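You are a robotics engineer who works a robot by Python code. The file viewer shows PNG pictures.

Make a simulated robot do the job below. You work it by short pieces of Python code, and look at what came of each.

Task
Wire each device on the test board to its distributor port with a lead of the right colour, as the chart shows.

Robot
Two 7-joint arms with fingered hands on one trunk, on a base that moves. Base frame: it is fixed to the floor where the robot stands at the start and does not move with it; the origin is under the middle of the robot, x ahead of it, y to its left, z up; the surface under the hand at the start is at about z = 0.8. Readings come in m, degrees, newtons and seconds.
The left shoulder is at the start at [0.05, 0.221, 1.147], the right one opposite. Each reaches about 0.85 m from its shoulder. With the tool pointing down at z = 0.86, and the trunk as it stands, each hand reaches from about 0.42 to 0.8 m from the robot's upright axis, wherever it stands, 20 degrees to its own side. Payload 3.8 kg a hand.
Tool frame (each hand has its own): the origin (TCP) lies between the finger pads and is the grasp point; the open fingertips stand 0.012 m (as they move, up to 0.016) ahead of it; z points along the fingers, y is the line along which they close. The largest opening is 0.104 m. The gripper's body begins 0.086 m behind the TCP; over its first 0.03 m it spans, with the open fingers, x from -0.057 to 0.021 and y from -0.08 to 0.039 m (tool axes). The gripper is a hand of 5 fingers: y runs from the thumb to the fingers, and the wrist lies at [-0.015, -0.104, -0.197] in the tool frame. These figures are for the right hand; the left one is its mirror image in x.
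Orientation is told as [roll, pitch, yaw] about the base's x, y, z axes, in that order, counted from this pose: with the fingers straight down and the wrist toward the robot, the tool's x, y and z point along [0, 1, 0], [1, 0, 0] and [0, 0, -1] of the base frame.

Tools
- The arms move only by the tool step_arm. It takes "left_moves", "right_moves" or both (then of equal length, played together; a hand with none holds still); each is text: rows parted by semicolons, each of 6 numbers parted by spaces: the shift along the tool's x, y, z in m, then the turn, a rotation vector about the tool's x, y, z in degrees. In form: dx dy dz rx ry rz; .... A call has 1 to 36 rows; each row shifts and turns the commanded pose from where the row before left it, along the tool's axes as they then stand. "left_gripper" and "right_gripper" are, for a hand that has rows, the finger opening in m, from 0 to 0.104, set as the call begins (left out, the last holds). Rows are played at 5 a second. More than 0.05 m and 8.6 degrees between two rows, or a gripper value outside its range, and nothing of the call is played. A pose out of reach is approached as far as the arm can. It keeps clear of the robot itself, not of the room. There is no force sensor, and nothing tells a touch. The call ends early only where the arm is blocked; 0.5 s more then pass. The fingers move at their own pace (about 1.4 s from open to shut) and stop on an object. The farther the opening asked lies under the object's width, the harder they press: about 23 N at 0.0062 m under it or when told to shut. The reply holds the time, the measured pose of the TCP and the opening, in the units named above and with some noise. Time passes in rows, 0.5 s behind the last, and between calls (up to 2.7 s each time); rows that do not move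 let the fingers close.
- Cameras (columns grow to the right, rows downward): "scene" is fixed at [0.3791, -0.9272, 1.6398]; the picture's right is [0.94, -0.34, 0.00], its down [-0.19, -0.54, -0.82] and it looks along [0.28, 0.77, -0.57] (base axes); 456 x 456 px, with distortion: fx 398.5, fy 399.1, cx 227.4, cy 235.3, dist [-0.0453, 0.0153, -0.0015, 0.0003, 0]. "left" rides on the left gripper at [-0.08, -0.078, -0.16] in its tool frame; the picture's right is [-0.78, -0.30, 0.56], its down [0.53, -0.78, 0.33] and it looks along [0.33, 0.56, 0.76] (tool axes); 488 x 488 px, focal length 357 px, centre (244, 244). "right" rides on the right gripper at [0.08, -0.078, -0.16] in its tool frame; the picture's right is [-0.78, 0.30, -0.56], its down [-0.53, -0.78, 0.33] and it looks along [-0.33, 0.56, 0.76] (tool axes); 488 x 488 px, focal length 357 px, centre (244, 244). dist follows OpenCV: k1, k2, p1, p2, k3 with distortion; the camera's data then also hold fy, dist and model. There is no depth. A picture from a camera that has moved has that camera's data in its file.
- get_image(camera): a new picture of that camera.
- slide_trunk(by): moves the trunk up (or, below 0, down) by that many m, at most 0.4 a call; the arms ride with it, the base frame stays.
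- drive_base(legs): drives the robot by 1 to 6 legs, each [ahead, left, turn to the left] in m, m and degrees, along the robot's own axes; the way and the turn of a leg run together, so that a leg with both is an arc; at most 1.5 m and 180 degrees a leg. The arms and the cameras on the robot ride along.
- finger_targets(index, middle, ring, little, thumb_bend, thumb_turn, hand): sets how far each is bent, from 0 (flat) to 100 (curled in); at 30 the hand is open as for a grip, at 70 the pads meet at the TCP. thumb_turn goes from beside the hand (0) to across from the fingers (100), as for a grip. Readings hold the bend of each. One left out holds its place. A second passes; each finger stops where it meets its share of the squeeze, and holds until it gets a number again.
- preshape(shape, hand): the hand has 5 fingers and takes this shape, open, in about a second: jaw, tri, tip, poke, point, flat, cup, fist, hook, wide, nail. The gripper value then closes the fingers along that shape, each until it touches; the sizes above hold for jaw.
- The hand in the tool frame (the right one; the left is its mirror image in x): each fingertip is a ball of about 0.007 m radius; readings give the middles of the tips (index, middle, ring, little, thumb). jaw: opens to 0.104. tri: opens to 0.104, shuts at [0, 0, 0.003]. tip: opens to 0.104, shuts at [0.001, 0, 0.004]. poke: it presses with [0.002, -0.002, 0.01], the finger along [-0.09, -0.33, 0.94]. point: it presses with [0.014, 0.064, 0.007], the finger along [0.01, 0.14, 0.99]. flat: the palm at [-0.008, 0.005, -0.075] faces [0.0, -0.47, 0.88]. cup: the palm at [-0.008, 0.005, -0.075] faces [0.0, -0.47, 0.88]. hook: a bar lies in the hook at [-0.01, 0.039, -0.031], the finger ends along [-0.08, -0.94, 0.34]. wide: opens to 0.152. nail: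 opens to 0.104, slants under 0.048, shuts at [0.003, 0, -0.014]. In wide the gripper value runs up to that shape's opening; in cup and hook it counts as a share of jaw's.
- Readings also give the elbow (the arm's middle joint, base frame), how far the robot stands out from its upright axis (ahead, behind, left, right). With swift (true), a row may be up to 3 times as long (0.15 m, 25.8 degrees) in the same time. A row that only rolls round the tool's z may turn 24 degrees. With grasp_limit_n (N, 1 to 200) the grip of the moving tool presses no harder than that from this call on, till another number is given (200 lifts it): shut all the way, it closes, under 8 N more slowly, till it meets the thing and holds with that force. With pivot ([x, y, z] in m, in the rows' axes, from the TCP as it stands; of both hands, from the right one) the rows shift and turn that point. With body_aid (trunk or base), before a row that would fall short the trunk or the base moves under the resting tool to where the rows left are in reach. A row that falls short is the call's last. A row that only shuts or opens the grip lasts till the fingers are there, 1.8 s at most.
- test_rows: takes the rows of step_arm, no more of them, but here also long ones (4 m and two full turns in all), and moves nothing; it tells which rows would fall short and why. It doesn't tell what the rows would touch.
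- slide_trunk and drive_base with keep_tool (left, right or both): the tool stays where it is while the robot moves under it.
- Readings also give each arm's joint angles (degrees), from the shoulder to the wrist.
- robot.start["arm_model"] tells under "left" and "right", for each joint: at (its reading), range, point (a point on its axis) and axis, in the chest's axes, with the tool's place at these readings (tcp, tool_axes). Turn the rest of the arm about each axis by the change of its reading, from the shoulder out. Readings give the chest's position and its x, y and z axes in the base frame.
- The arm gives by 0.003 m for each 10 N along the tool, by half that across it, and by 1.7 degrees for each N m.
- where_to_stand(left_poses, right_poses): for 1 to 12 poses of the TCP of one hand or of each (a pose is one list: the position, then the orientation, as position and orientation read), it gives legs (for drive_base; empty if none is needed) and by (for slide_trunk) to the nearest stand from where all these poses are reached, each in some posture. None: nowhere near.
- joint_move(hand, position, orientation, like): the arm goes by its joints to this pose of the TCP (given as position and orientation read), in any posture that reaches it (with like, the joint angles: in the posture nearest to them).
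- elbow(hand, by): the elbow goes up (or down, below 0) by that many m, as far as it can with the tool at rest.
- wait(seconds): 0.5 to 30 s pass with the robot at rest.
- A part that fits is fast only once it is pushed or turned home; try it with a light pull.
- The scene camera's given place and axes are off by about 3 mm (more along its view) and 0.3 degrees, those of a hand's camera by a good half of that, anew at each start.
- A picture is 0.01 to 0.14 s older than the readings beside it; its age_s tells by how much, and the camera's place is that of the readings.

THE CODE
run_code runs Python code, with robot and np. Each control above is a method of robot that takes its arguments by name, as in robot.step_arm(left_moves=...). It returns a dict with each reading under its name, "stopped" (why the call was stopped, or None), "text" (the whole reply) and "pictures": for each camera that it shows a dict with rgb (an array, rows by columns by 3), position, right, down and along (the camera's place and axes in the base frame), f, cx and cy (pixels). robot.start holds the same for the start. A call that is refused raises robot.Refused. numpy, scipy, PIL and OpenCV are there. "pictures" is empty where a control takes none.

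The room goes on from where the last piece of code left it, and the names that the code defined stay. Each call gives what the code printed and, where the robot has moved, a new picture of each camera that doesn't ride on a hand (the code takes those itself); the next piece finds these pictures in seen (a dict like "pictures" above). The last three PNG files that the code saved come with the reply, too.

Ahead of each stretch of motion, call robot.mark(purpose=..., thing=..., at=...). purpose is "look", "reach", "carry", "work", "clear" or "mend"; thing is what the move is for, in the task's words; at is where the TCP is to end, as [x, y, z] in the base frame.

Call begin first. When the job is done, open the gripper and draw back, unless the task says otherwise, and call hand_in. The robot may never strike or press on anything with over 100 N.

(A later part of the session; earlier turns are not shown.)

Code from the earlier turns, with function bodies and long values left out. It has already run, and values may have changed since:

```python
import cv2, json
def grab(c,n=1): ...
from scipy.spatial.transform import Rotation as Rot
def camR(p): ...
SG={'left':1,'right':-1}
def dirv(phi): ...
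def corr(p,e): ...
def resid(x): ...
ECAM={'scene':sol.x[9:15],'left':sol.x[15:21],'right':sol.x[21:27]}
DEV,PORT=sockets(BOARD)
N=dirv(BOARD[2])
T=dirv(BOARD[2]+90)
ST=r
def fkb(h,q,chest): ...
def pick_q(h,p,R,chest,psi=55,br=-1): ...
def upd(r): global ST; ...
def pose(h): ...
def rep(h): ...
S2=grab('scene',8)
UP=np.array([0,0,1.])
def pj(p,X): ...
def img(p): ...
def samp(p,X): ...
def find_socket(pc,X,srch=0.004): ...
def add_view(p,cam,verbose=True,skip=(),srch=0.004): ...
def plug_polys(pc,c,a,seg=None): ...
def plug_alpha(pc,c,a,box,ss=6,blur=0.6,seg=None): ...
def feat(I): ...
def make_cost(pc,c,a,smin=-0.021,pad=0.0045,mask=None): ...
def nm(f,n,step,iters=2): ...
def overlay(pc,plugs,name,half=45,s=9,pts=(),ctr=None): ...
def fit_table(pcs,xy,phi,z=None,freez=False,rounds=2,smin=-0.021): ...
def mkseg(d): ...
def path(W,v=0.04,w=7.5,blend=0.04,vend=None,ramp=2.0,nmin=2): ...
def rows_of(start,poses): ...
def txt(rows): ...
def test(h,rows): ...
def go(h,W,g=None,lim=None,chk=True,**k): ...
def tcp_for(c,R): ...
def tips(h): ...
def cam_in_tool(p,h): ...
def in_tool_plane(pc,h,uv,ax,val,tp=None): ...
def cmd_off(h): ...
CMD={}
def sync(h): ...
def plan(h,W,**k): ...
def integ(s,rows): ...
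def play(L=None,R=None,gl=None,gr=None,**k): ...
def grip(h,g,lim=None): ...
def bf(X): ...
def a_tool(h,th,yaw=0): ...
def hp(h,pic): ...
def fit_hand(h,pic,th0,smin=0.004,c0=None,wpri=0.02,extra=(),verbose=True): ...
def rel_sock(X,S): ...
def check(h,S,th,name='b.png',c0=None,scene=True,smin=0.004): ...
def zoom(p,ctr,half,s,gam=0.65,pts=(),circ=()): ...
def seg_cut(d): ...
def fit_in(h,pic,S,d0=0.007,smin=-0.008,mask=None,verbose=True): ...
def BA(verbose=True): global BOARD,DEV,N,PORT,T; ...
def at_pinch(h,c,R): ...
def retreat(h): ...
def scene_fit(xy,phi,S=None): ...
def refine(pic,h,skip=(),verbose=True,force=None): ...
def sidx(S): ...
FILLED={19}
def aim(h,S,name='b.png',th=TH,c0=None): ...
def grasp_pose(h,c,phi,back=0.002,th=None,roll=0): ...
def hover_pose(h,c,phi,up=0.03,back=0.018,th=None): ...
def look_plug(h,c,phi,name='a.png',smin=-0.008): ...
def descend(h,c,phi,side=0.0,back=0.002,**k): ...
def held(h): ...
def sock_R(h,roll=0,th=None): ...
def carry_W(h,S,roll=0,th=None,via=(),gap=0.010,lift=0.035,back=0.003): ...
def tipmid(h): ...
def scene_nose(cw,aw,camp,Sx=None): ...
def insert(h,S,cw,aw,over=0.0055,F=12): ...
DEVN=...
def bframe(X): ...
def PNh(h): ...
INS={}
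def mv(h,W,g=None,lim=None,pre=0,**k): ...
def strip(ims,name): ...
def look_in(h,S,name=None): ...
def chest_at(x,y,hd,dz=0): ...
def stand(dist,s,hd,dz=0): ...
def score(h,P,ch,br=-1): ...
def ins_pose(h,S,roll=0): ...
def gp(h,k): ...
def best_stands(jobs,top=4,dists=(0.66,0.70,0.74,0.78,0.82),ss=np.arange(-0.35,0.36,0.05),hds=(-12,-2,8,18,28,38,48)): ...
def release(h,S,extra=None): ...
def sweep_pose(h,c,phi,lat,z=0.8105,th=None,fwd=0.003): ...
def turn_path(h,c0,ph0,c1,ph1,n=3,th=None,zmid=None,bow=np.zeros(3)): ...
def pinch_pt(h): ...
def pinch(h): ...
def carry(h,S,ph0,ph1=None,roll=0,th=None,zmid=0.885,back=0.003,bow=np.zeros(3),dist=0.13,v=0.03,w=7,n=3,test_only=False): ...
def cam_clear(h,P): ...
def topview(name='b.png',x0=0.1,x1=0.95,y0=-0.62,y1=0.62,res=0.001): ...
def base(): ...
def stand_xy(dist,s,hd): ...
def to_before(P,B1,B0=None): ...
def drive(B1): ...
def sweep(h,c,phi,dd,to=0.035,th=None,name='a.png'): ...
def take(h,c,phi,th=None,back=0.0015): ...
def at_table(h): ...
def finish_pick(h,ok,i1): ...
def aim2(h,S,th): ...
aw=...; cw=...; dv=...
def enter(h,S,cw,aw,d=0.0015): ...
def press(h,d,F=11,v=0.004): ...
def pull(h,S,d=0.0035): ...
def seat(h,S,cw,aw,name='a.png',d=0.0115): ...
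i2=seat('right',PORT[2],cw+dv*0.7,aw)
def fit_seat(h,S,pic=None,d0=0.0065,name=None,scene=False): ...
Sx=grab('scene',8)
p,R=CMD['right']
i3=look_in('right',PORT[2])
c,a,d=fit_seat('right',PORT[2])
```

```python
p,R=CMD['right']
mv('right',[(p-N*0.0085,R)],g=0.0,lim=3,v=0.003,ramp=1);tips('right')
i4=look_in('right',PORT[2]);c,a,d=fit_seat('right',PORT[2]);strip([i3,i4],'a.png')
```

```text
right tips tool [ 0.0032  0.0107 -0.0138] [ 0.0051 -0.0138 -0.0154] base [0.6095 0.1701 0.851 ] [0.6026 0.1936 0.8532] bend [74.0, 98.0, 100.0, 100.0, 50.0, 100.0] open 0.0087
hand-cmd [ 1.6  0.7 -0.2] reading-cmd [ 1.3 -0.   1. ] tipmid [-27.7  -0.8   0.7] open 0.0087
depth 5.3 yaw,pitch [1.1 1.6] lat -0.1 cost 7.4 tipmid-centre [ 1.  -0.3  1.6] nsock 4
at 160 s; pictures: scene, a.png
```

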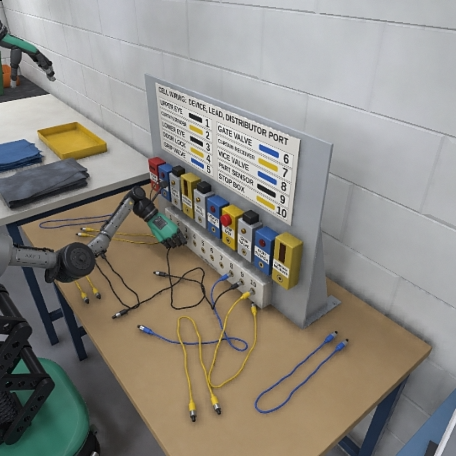

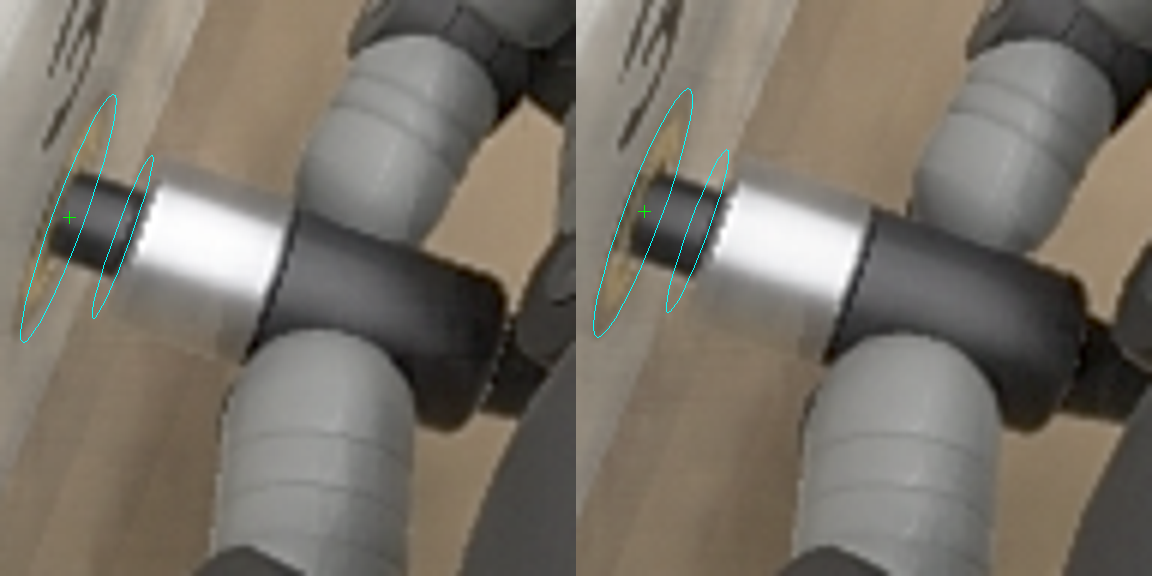

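```python
def pair(xyP,xyQ,phi,S,h):
    cP,phP,v=scene_fit(xyP,phi,S);cQ,phQ,v2=scene_fit(xyQ,phi,S);dd=(cQ-cP)@dirv(phP+90*SG[h]);print(cP,round(phP,1),round(v,1),cQ,round(phQ,1),round(v2,1),'spacing',round(dd,4));return cP,phP,cQ,phQ,dd
def look_pair(h,cP,phP,cQ,phQ,name='a.png'):
    c2,ph2,pic=look_plug(h,cP,phP,smin=-0.015,name=name);pc=corr(pic,ECAM[h])
    a,_,_=fit_table([pc],cP[:2],ph2,smin=-0.015);b,pb,v=fit_table([pc],(cQ+a-cP)[:2],phQ,smin=0.0)
    dd=(b-a)@dirv(ph2+90*SG[h]);print('neighbour',b,round(pb,1),round(v,1),'spacing',round(dd,4));return c2,ph2,dd
cP,phP,cQ,phQ,dd=pair((0.288,0.388),(0.305,0.418),148,S2,'right')
overlay(corr(S2,ECAM['scene']),[(cP,dirv(phP)),(cQ,dirv(phQ))],'b.png',half=20,s=14)
assert 0.028<dd<0.042
release('right',PORT[2])
robot.mark(purpose='reach',thing='second yellow lead, first plug',at=grasp_pose('right',cP,phP)[0].tolist())
Hp=sweep_pose('right',cP,phP,dd/2,z=0.85)
W=turn_path('right',pinch_pt('right')-N*0.06,18.4,cP,phP,3,zmid=0.89)+[Hp]
go('right',W,g=0.104,lim=10,v=0.045,w=8.3,blend=0.05);tips('right')
cP,phP,dd=look_pair('right',cP,phP,cQ,phQ)
```

```text
[0.2933 0.3914 0.8073] 151.5 3.6 [0.311  0.4239 0.8073] 152.6 2.9 spacing 0.037
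test right 21 every row is in reach
err [-0.4 -0.9  0.7] 0.33
right p [0.274, 0.3591, 0.8572] o [27.7, 4.0, 61.6] open 0.1042 q [52.5, 24.3, -57.6, 103.1, 59.6, -64.9, 31.9] elbow [0.2647, -0.0873, 0.958] t 166.8
right tips tool [0.0015 0.0576 0.0018] [ 0.0004 -0.0612  0.0018] base [0.2994 0.4106 0.8523] [0.2439 0.3059 0.8601] bend [30.0, 93.0, 95.0, 96.0, 30.0, 97.0] open 0.1042
plug [0.2918 0.3889 0.8073] 150.7 cost 4.2 moved [-1.5 -2.5  0. ] -0.8 cmd-hand [-1.3  1.5 -0.1]
neighbour [0.3092 0.4202 0.8073] 150.8 4.4 spacing 0.0358
at 167 s; pictures: scene, b.png, a.png
```

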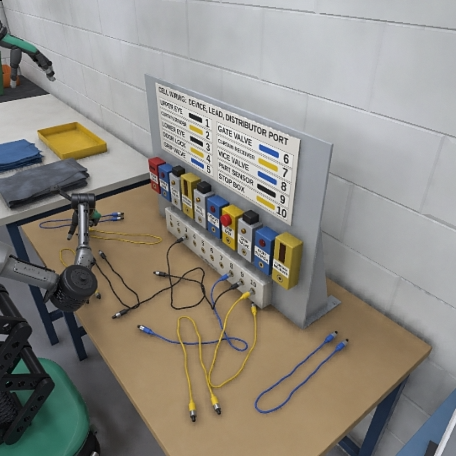

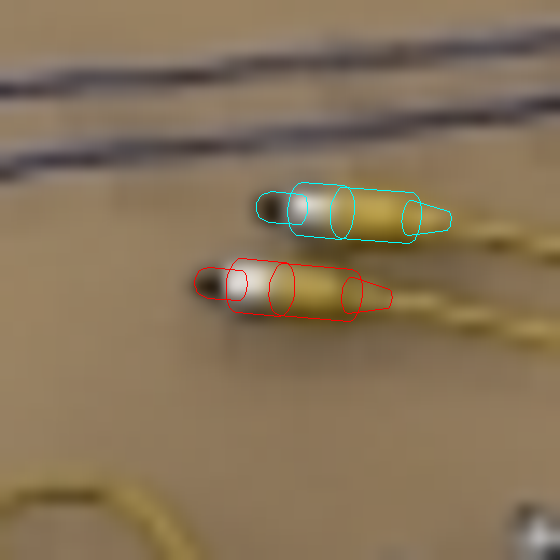

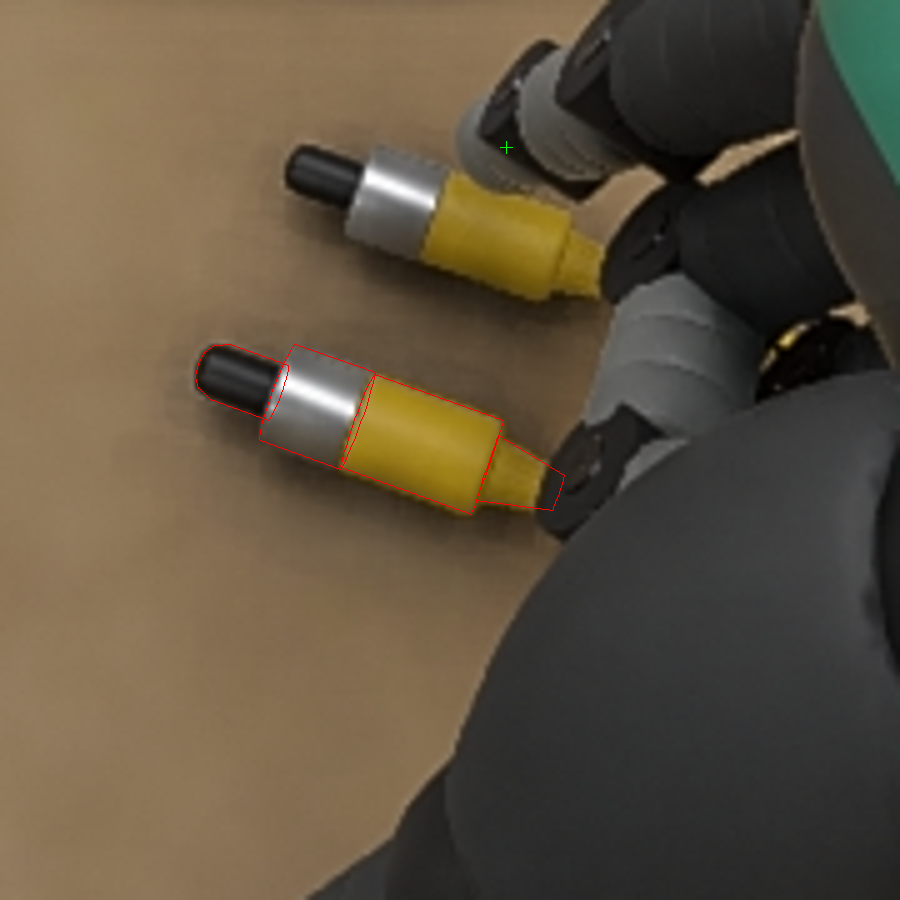

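```python
TH=29.5;IDX=np.array([0,0.057,0.0025])
def take(h,c,phi,th=None,back=0.0025):
    p,R=grasp_pose(h,c,phi,back=back,th=th);z0=CMD[h][0][2]
    top=np.r_[p[:2],max(z0+0.006,p[2]+0.026)]
    mv(h,[(top,R),(p,R)],g=0.023,lim=6,v=0.009,blend=0.008,ramp=1.3)
    return at_table(h)
c1,ph1,pic=sweep('right',cP,phP,dd,name='b.png')
assert np.linalg.norm(c1-cP)<0.008
ok=finish_pick('right',*take('right',c1,ph1))
if ok: ok=carry('right',PORT[1],ph1,th=30,zmid=0.88,dist=0.12,n=3)
if ok: cw,aw,pic,dv=aim2('right',PORT[1],TH)
```

```text
reading-cmd [-2.3 -1.3  0.5]
plug [0.2924 0.3878 0.8073] 151.1 cost 4.7 moved [ 1.9 -2.6  0. ] 0.4 cmd-hand [-1.1  4.3 -0.3]
right tips tool [ 0.0021  0.0191 -0.0143] [ 0.0019 -0.0217 -0.0148] base [0.3039 0.4082 0.807 ] [0.2846 0.3722 0.8073] bend [71.0, 93.0, 95.0, 96.0, 50.0, 100.0] open 0.0263
pinch height 0.8076
right tips tool [ 0.0026  0.0122 -0.0149] [ 0.0035 -0.0172 -0.0161] base [0.3    0.4024 0.8071] [0.2857 0.3767 0.8087] bend [74.0, 97.0, 99.0, 100.0, 50.0, 100.0] open 0.0171
picked True
test right 27 every row is in reach
err [-0.3 -0.6  0.1] 0.27
right p [0.5759, 0.2241, 0.8359] o [29.8, -0.1, -71.5] open 0.008 q [55.7, 2.1, -40.4, 63.1, -16.7, -101.3, 129.8] elbow [0.2487, 0.0202, 0.9647] t 177.0
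right tips tool [ 0.0025  0.01   -0.0138] [ 0.0033 -0.015  -0.014 ] base [0.5746 0.2132 0.8491] [0.5673 0.237  0.8497] bend [74.0, 99.0, 100.0, 100.0, 50.0, 100.0] open 0.008
sockets [2, 10, 11, 13, 14, 15] cam fix [ 0.5 -1.4  0.1 -0.6  0.9  0.6] res [[0.1, -0.0], [0.0, 0.1], [0.0, -0.1], [0.1, -0.1], [-0.1, -0.0], [-0.1, 0.1]]
in hand: along,lat,up,pitch,yaw [ 2.52 -0.01 -0.62  1.92 -0.3 ] cost 7.05 nose tool [ 0.0339 -0.0016  0.0053]
target seen True nose rel (n,left,up) [-10.4   0.8  -1.4] axis left,up [ 0.5 -1.6] hand-cmd [-0.  -0.2  0.4]
scene: blob off px [0.37 0.6 ] -> along ray mm 2.59 J 0.27
at 177 s; pictures: scene, b.png, a.png, c.png
```

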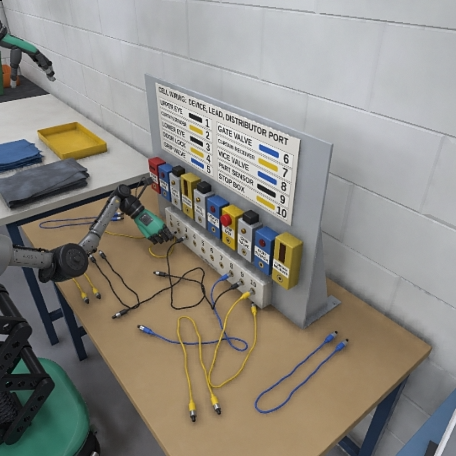

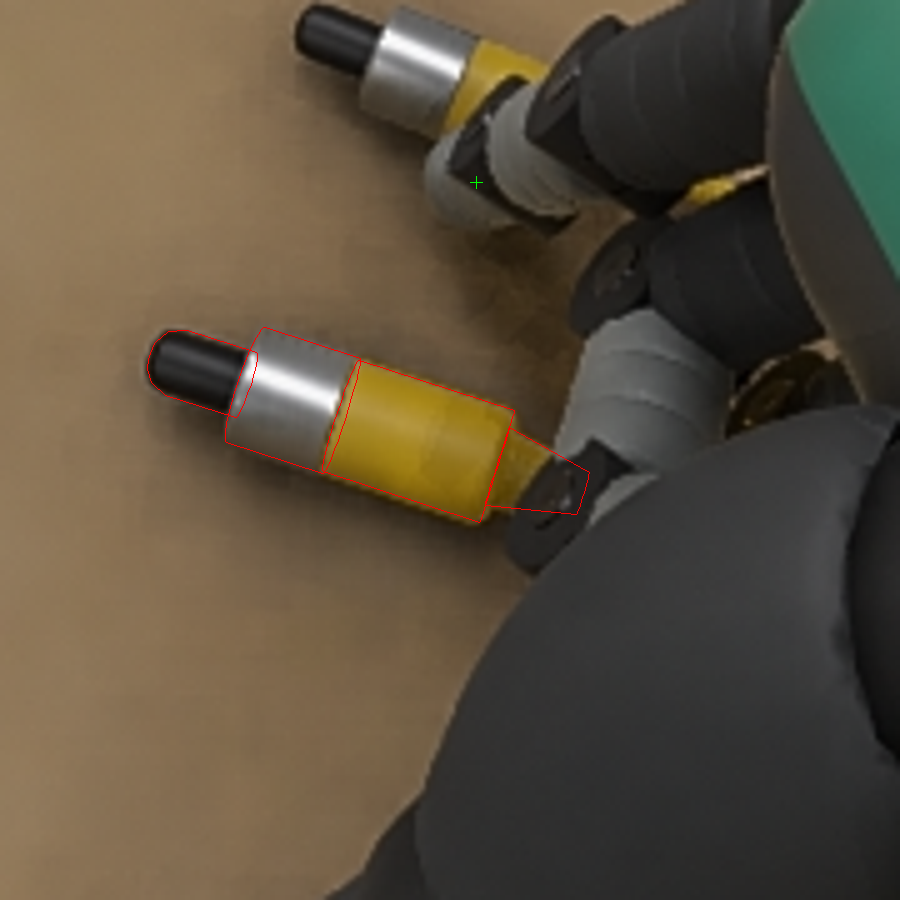

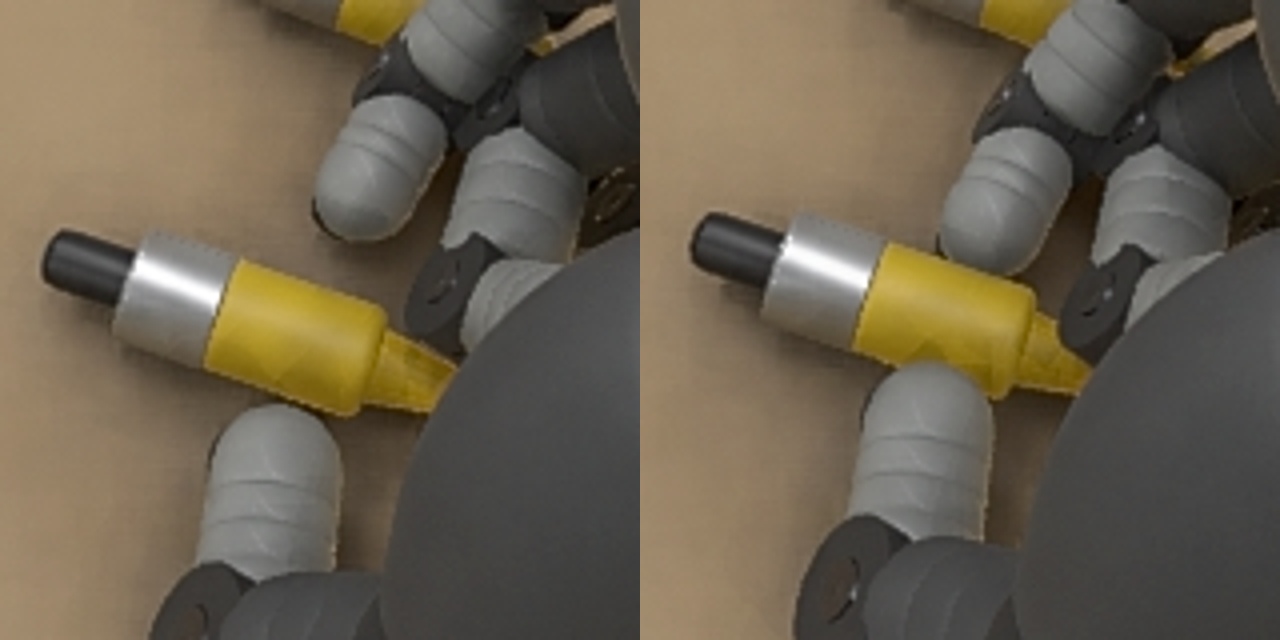

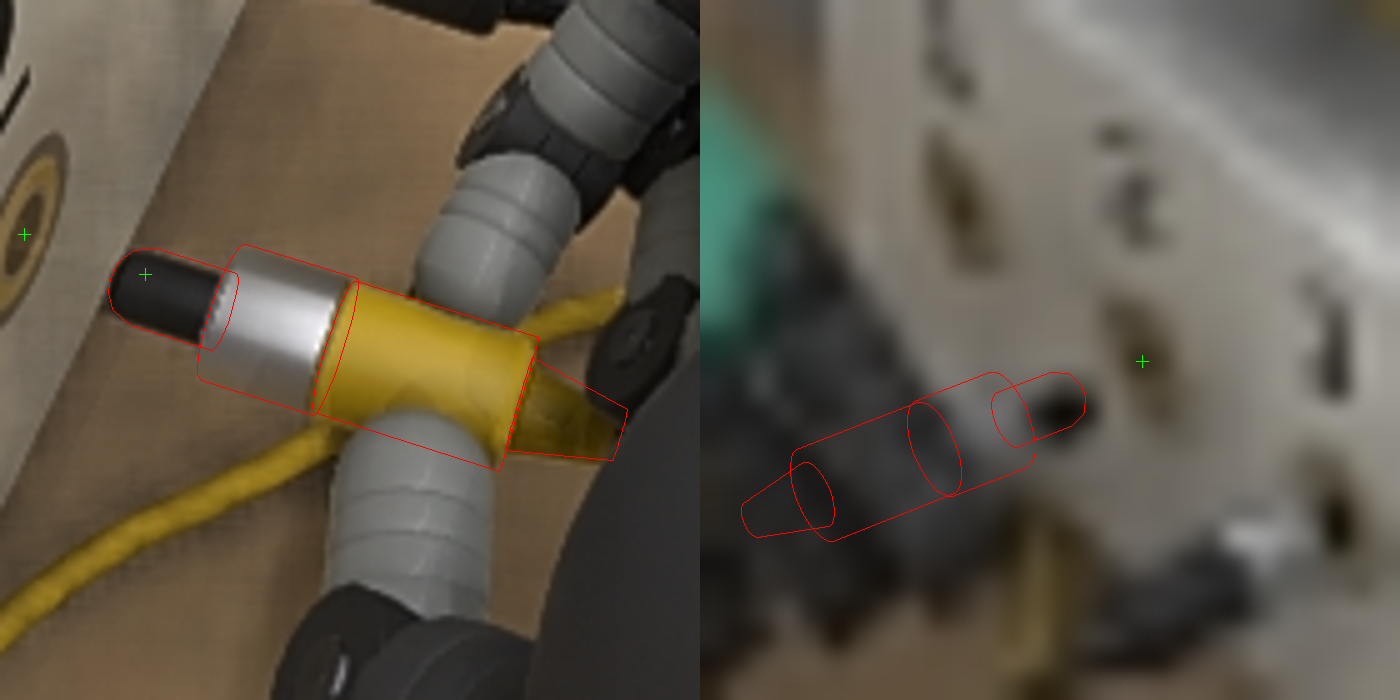

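```python
def fuse(cw,aw,dv,k=0.75):
    nose=cw+aw*0.034+dv*k;c=cw+dv*k*0.25;a=nose-c;a/=np.linalg.norm(a);return nose-a*0.034,a
def plug_in(h,S,cw,aw,d=0.0115):
    print('aim',rel_sock(cw+aw*0.034,S),np.round(np.degrees([aw@T,aw[2]]),1))
    enter(h,S,cw,aw);i1=look_in(h,S)
    press(h,d);i2=look_in(h,S);c,a,dp=fit_seat(h,S);ims=[i1,i2];ok=dp>0.0044 and held(h)
    if ok:
        pull(h,S);ims.append(look_in(h,S));c,a,dp2=fit_seat(h,S);ok=dp2>0.0042
    strip([i.resize((460,460)) for i in ims],'a.png');print('FAST' if ok else 'NOT FAST');return ok
ok=plug_in('right',PORT[1],*fuse(cw,aw,dv))
```

```text
aim [-10.   -0.   -3.2] [-0.5 -3.7]
turn share 0.7 camera at seat [-0.0277 -0.2462  1.0236]
hand-cmd [-0.1  1.   0.9] reading-cmd [-0.2  0.5  0.4] tipmid [-35.8   1.2   2.1] open 0.0082
right tips tool [ 0.0035  0.0103 -0.0134] [ 0.0022 -0.0137 -0.0145] base [0.5942 0.2186 0.8507] [0.5848 0.2407 0.8509] bend [74.0, 100.0, 100.0, 100.0, 50.0, 100.0] open 0.0085
hand-cmd [-2.5  0.4  0.3] reading-cmd [-2.7 -0.9  0.4] tipmid [-28.    0.3   1.1] open 0.0085
depth 6.8 yaw,pitch [1.1 2.1] lat -0.2 cost 6.9 tipmid-centre [-0.8  1.   2. ] nsock 4
right tips tool [ 0.0024  0.0097 -0.0141] [ 0.0039 -0.0144 -0.0147] base [0.5887 0.219  0.8509] [0.5818 0.2421 0.8522] bend [74.0, 97.0, 99.0, 100.0, 50.0, 100.0] open 0.0085
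hand-cmd [2.  0.9 0.5] reading-cmd [1.6 0.6 0.6] tipmid [-31.6   1.2   1.5] open 0.0085
depth 6.6 yaw,pitch [-0.6  2. ] lat 0.0 cost 6.1 tipmid-centre [-4.1  0.9  2.5] nsock 4
FAST
at 181 s; pictures: scene, a.png
```

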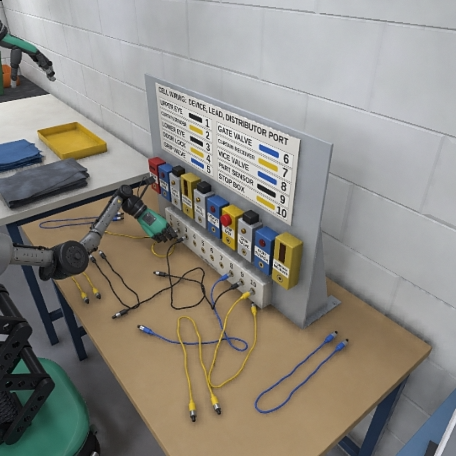

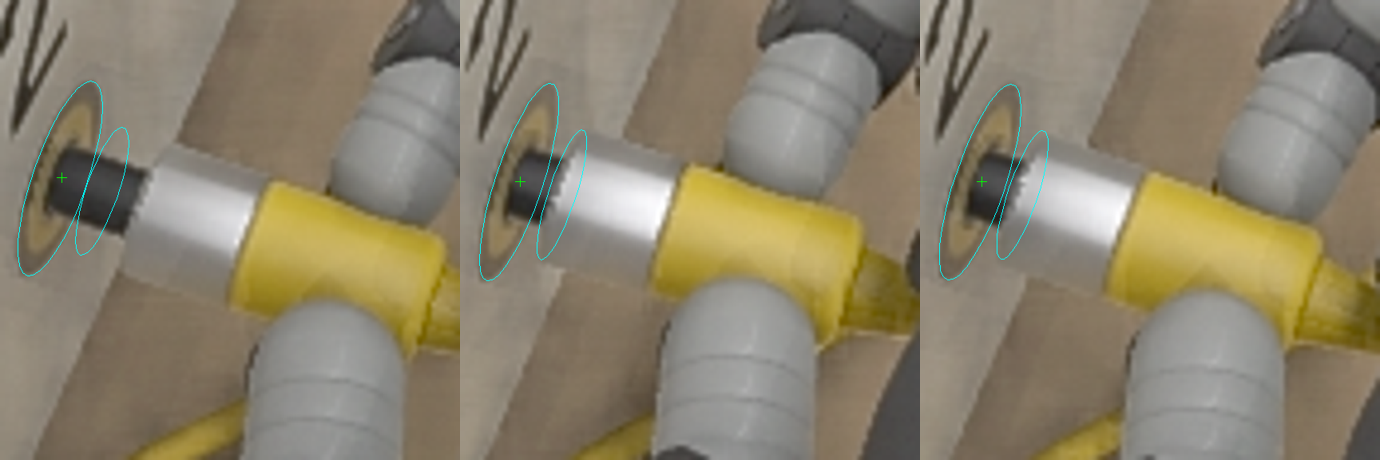

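```python
cP,phP,cQ,phQ,dd=pair((0.309,0.228),(0.344,0.238),106,S2,'right')
assert 0.028<dd<0.042
release('right',PORT[1])
robot.mark(purpose='reach',thing='third black lead, first plug',at=grasp_pose('right',cP,phP)[0].tolist())
Hp=sweep_pose('right',cP,phP,dd/2,z=0.85)
W=turn_path('right',pinch_pt('right')-N*0.05,18.4,cP,phP,2,zmid=0.89)+[Hp]
go('right',W,g=0.104,lim=10,v=0.045,w=8.3,blend=0.05);tips('right')
cP,phP,dd=look_pair('right',cP,phP,cQ,phQ)
Sx=topview()
```

```text
[0.3117 0.226  0.8073] 106.6 1.1 [0.3454 0.2374 0.8073] 105.3 1.5 spacing 0.0355
test right 15 every row is in reach
err [ 0.6  0.5 -0.6] 0.41
right p [0.2745, 0.217, 0.8555] o [29.6, 4.1, 17.0] open 0.0994 q [23.6, 47.8, -44.2, 140.4, 22.3, -72.5, 82.5] elbow [0.1881, -0.2333, 0.9467] t 186.9
right tips tool [0.0003 0.0559 0.0033] [ 0.0002 -0.0598  0.0013] base [0.3271 0.2351 0.8488] [0.2172 0.2003 0.8587] bend [31.0, 93.0, 95.0, 96.0, 32.0, 97.0] open 0.0994
plug [0.3106 0.2252 0.8073] 106.3 cost 3.2 moved [-1.2 -0.8  0. ] -0.3 cmd-hand [-0.4  1.8 -0.3]
neighbour [0.3465 0.237  0.8073] 110.7 5.6 spacing 0.0378
at 187 s; pictures: scene, a.png, b.png
```

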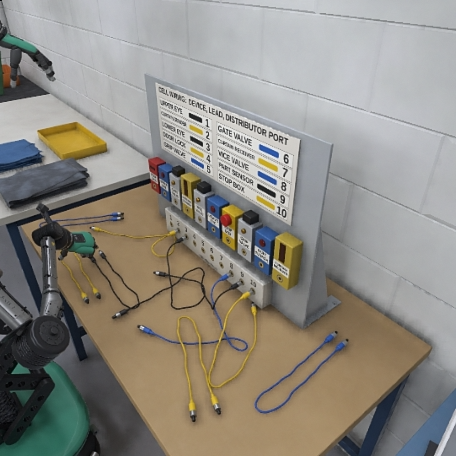

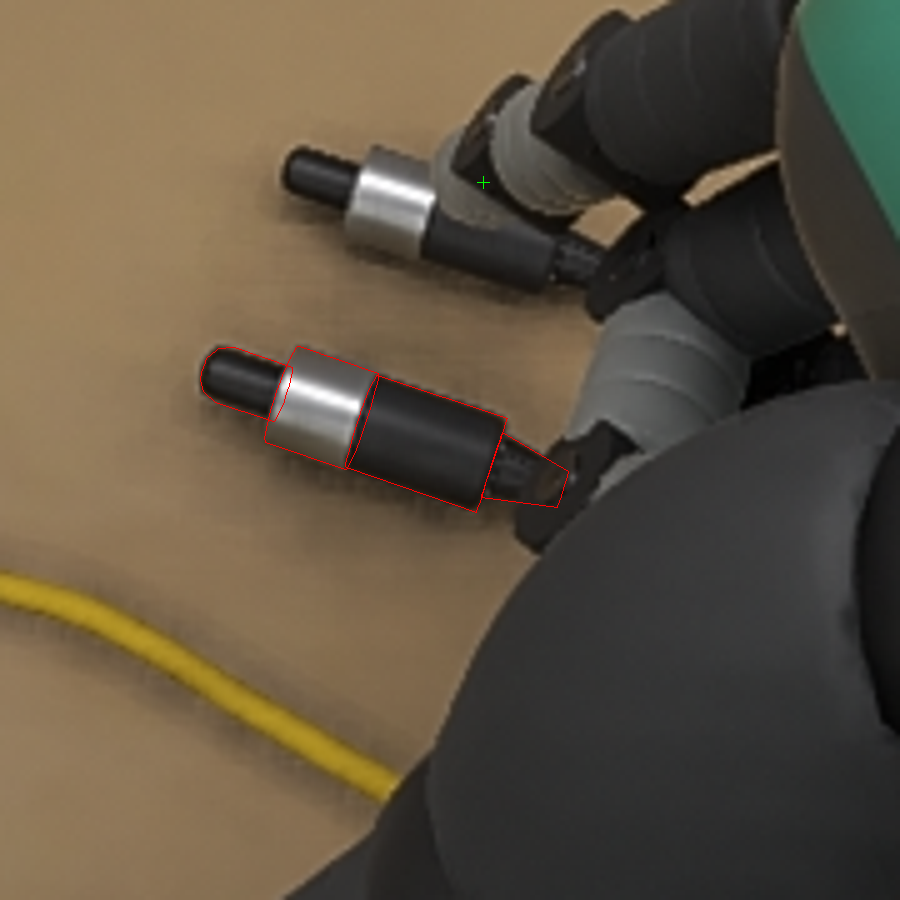

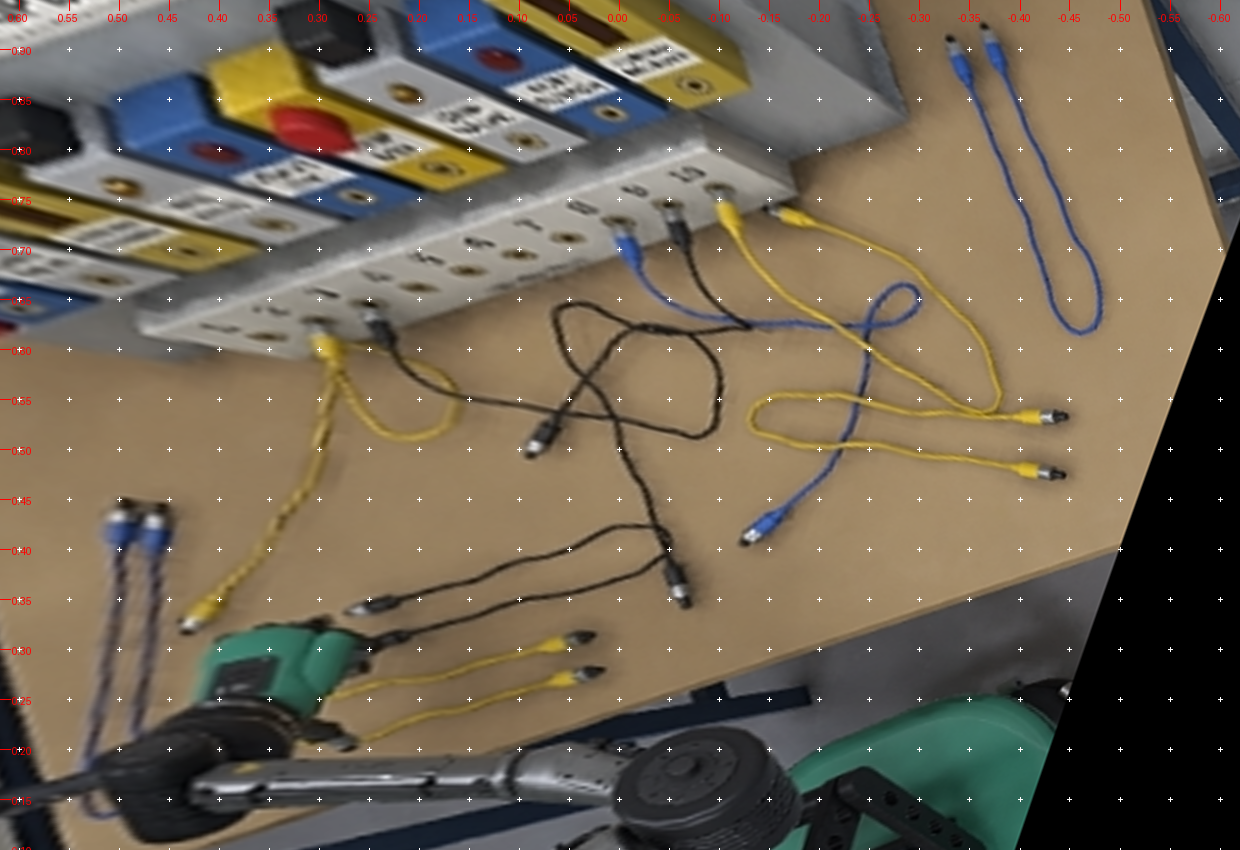

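```python
def part_and_take(h,cP,phP,dd,th=None):
    c1,ph1,pic=sweep(h,cP,phP,dd,name='b.png',th=th)
    assert np.linalg.norm(c1-cP)<0.009
    c1=0.35*c1+0.65*cP if np.linalg.norm(c1-cP)<0.0045 else c1
    return finish_pick(h,*take(h,c1,ph1,th=th)),ph1
ok,ph1=part_and_take('right',cP,phP,0.036)
if ok: ok=carry('right',PORT[0],ph1,th=30,zmid=0.885,dist=0.12,n=2)
if ok: cw,aw,pic,dv=aim2('right',PORT[0],TH)
```

```text
reading-cmd [-0.5 -0.2  0.8]
plug [0.3103 0.2265 0.8073] 106.8 cost 3.2 moved [ 0.1 -0.6  0. ] 0.4 cmd-hand [ 0.2  1.2 -0.4]
right tips tool [ 0.0025  0.0158 -0.0137] [ 0.0031 -0.0215 -0.0165] base [0.3244 0.2284 0.8078] [0.289  0.2167 0.8104] bend [73.0, 95.0, 97.0, 98.0, 50.0, 100.0] open 0.0235
pinch height 0.809
right tips tool [ 0.0046  0.0104 -0.0138] [ 0.0031 -0.0138 -0.0146] base [0.3186 0.2289 0.8078] [0.2959 0.2202 0.8077] bend [74.0, 95.0, 97.0, 98.0, 50.0, 100.0] open 0.0094
picked True
test right 20 every row is in reach
err [-1.   1.6 -0.5] 0.27
right p [0.5594, 0.2737, 0.8353] o [29.9, 0.0, -71.4] open 0.0085 q [61.7, -3.6, -47.6, 53.0, -11.5, -100.9, 136.3] elbow [0.2483, 0.0525, 0.9931] t 197.1
right tips tool [ 0.0046  0.01   -0.0131] [ 0.0031 -0.0138 -0.0146] base [0.5602 0.2634 0.8489] [0.5506 0.2853 0.8495] bend [74.0, 99.0, 100.0, 100.0, 50.0, 100.0] open 0.0085
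sockets [1, 10, 13, 14] cam fix [ 0.  -0.8  0.5 -0.3  0.5  0. ] res [[0.1, -0.0], [-0.0, -0.1], [-0.0, 0.0], [-0.1, 0.0]]
in hand: along,lat,up,pitch,yaw [ 2.67  0.21 -0.77 -1.82 -3.1 ] cost 9.75 nose tool [ 0.0354 -0.0027  0.0036]
target seen True nose rel (n,left,up) [-10.1   3.1   0.1] axis left,up [3.4 2.2] hand-cmd [-0.2  1.  -0.4]
scene: blob off px [0.26 0.1 ] -> along ray mm 0.76 J 0.27
at 197 s; pictures: scene, b.png, a.png, c.png
```

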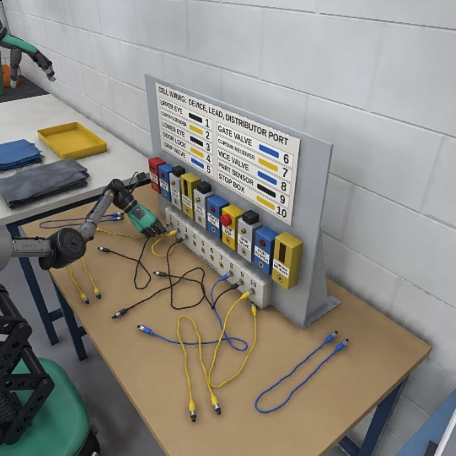

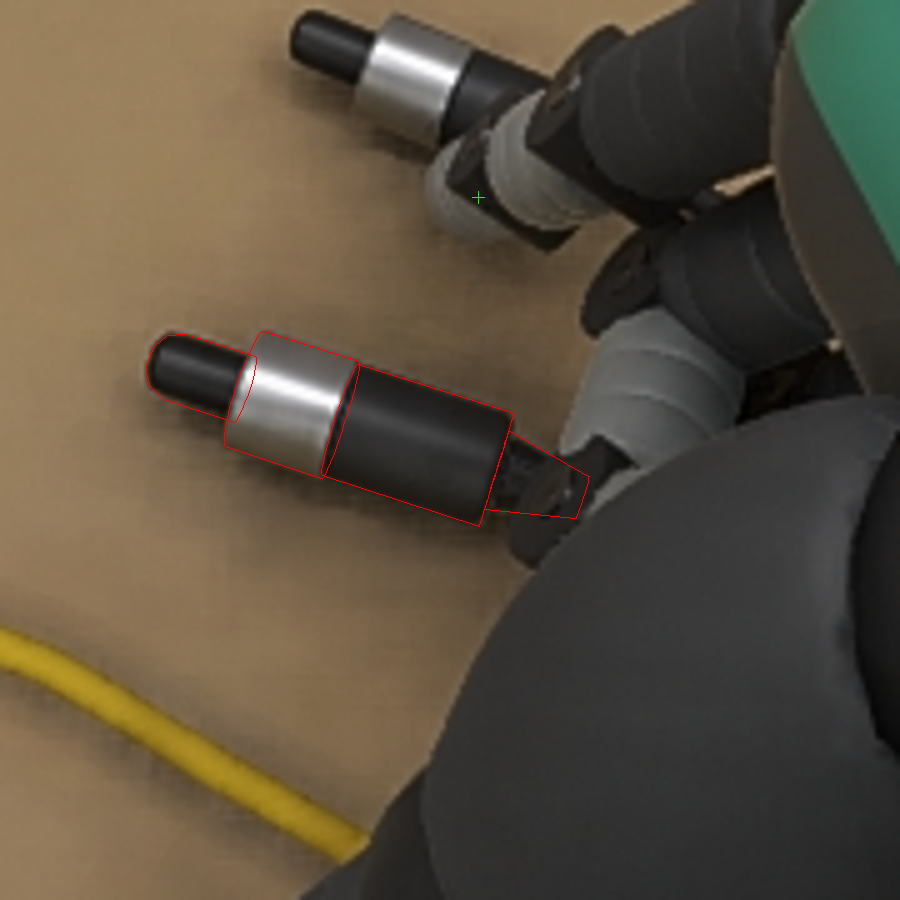

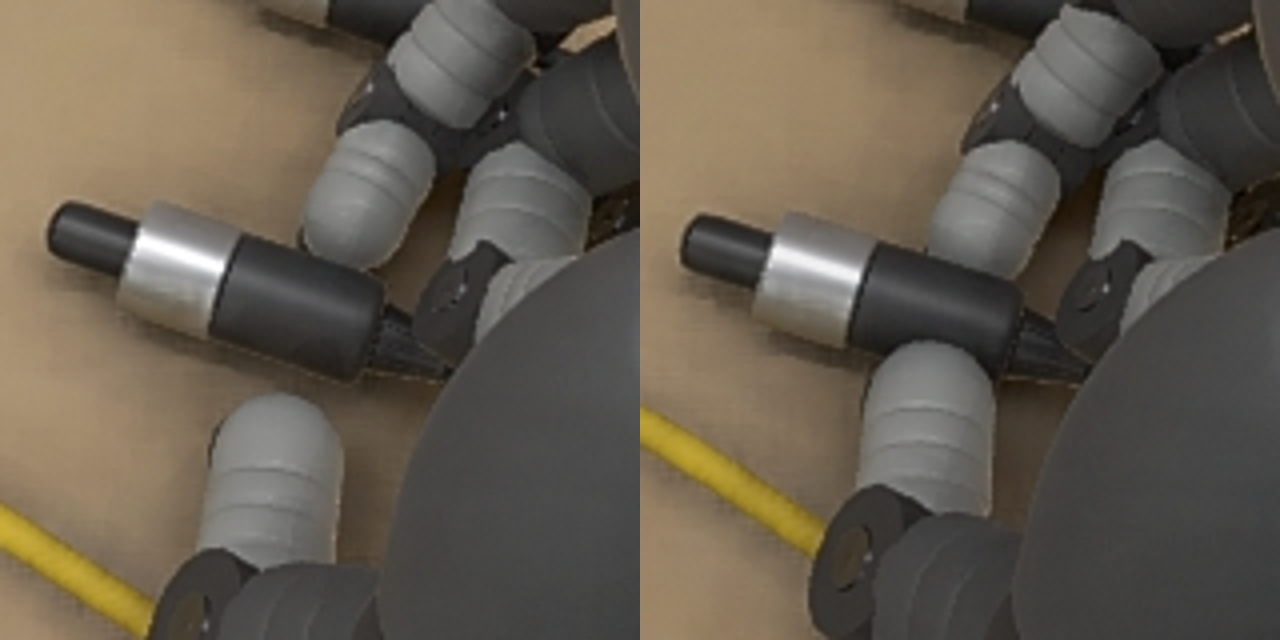

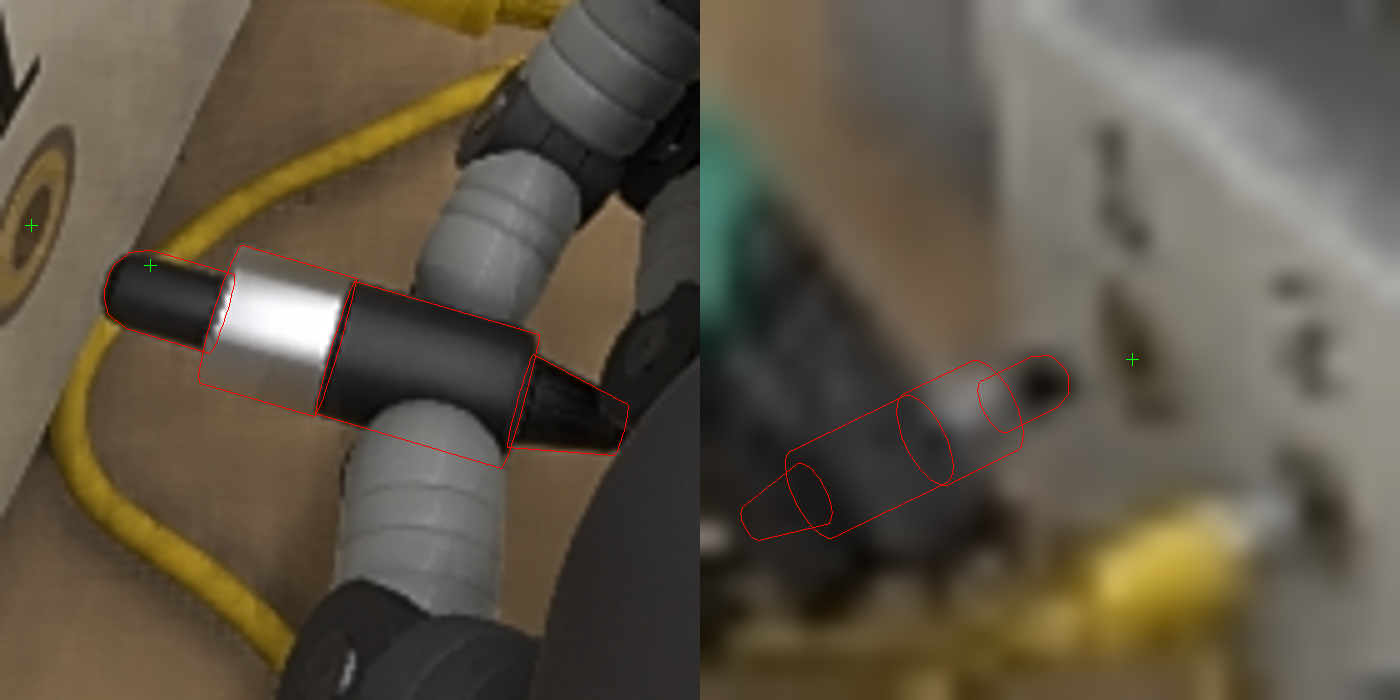

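```python
zoom(corr(pic,ECAM['right']),(PORT[1]+PORT[2])/2-N*0.015,70,6,gam=0.75).save('b.png')
ok=plug_in('right',PORT[0],*fuse(cw,aw,dv))
Sx=topview('c.png')
```

```text
aim [-9.9  2.9 -0.4] [3.1 1.6]
turn share 0.7 camera at seat [-0.0133 -0.2949  1.0236]
hand-cmd [-0.5  1.5  0.7] reading-cmd [-1.8  0.3  1.7] tipmid [-35.7  -0.    1.9] open 0.0085
right tips tool [ 0.0049  0.0102 -0.0133] [ 0.0016 -0.0131 -0.0149] base [0.5784 0.2657 0.8514] [0.5683 0.287  0.8512] bend [75.0, 100.0, 100.0, 100.0, 50.0, 100.0] open 0.0078
hand-cmd [-2.8  0.1 -0.4] reading-cmd [-3.5 -0.4  0.3] tipmid [-28.2  -1.    0.9] open 0.0078
depth 6.9 yaw,pitch [2.5 0.2] lat -0.5 cost 7.0 tipmid-centre [-1.2  0.7  1. ] nsock 1
right tips tool [ 0.0043  0.0096 -0.0138] [ 0.0041 -0.014  -0.015 ] base [0.5743 0.2658 0.8515] [0.5669 0.2882 0.8525] bend [74.0, 98.0, 100.0, 100.0, 50.0, 100.0] open 0.007
hand-cmd [0.7 1.9 0.6] reading-cmd [1.2 0.4 0.3] tipmid [-32.4   1.2   2.2] open 0.007
depth 6.8 yaw,pitch [0.9 1.6] lat -0.3 cost 6.6 tipmid-centre [-4.2  0.7  2.3] nsock 2
FAST
at 201 s; pictures: scene, b.png, a.png, c.png
```

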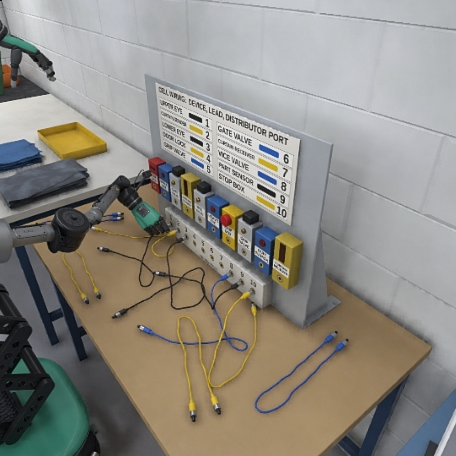

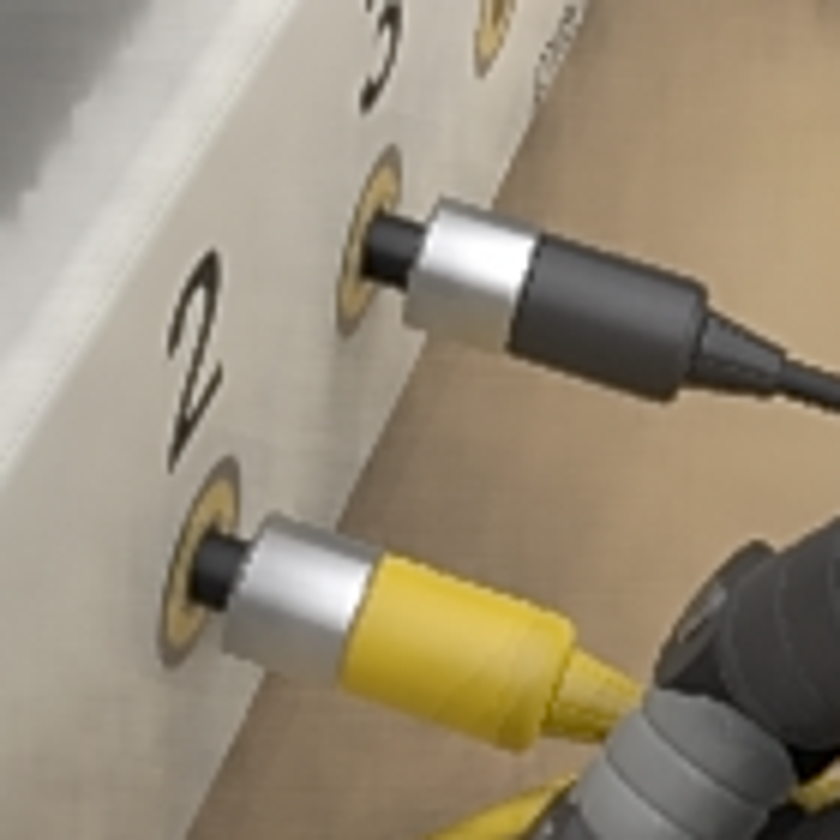

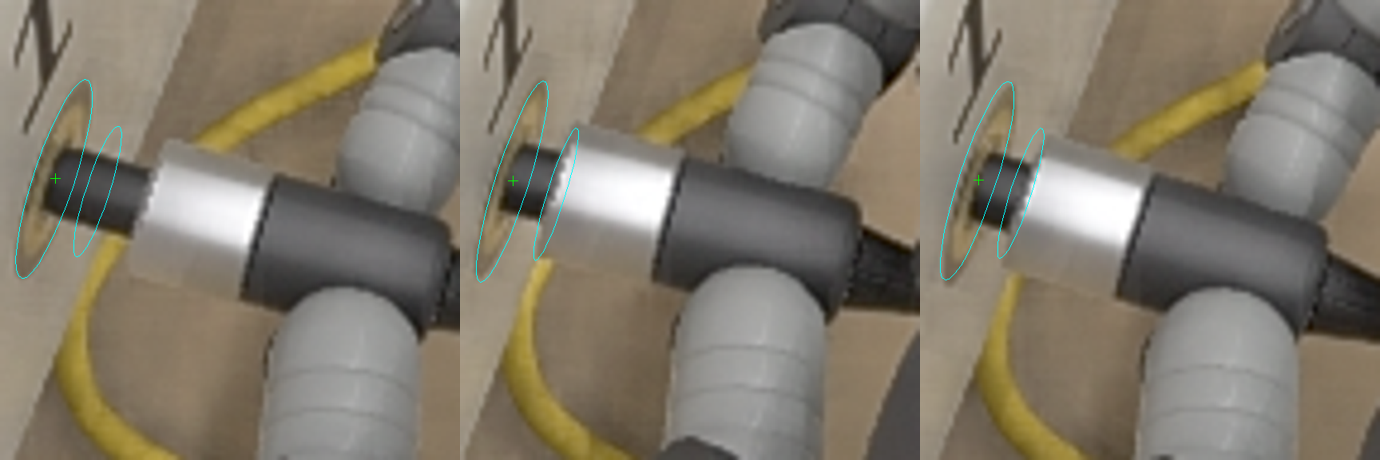

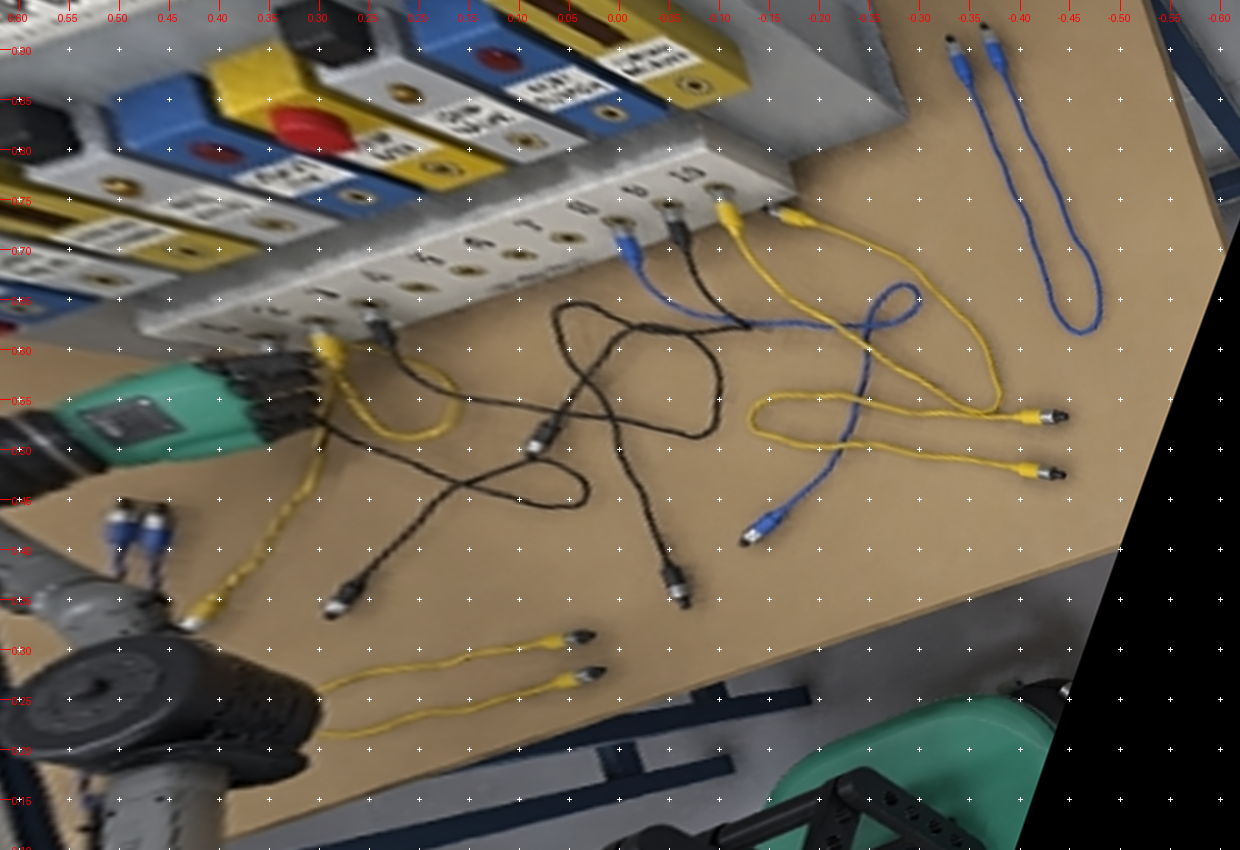

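```python
def fit_free(pc,S,d0=0.0065):
    def mk(x):
        a=N+T*np.radians(x[1])+UP*np.radians(x[2]);a/=np.linalg.norm(a);d=d0+x[0]*1e-3
        return S+T*x[3]*1e-3-a*(0.034-d),a,d
    c,a,d=mk(np.zeros(4));k=make_cost(pc,c,a,-0.012,pad=0.003)
    x,v=nm(lambda x:k(*mk(x)[:2],seg_cut(mk(x)[2]))+0.02*((x[3]/0.5)**2+(x[1]/4)**2+(x[2]/4)**2),4,[1.5,3,3,.5]);c,a,d=mk(x)
    print('socket',sidx(S),'depth',round(d*1e3,1),'yaw,pitch',np.round(x[1:3],1),'cost',round(v,1));return c,a,d
pc,o=refine(pic,'right',skip=FILLED,verbose=False)
fit_free(pc,PORT[1]);c3,a3,d3=fit_free(pc,PORT[2])
release('right',PORT[0])
S=PORT[2];Ri=sock_R('right',6,31);g=S-N*(0.034-d3+0.002)-UP*0.0004
robot.mark(purpose='work',thing='press black plug home in port 3',at=at_pinch('right',g,Ri)[0].tolist())
go('right',[at_pinch('right',g-N*0.014+UP*0.04,Ri),at_pinch('right',g+UP*0.018,Ri)],g=0.022,lim=6,v=0.03,blend=0.02);tips('right')
pic=grab('right',2);pc,o=refine(pic,'right',skip=FILLED);pc0=corr(pic,ECAM['right']);p,R=hp('right',pic)
p=pc['position']+camR(pc).T@camR(pc0)@(p-pc0['position']);dl=CMD['right'][0]-p;print('cmd-hand',rel_sock(CMD['right'][0],p))
c3,a3,d3=fit_free(pc,S);overlay(pc,[(c3,a3)],'a.png',half=80,s=5);
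```

```text
socket 11 depth 6.9 yaw,pitch [1.3 4.8] cost 8.0
socket 12 depth 5.7 yaw,pitch [1.9 3.7] cost 6.5
test right 7 every row is in reach
err [1.7 1.5 0.3] 0.37
right p [0.6092, 0.1854, 0.8538] o [30.8, 5.7, -71.6] open 0.0214 q [68.8, 20.0, -62.2, 68.4, 16.1, -97.7, 142.2] elbow [0.3014, -0.0477, 1.0172] t 205.5
right tips tool [ 0.0029  0.0177 -0.0141] [ 0.002  -0.0194 -0.0143] base [0.6107 0.1659 0.8656] [0.5982 0.2007 0.869 ] bend [72.0, 93.0, 95.0, 96.0, 50.0, 100.0] open 0.0214
sockets [2, 3, 13, 15] cam fix [-1.1  0.4  1.  -0.   0.5  0.5] res [[0.1, -0.0], [-0.1, 0.1], [0.1, -0.1], [-0.1, 0.0]]
cmd-hand [-2.7 -1.   0.2]
socket 12 depth 5.8 yaw,pitch [2.1 4.1] cost 6.4
at 205 s; pictures: scene, a.png
```

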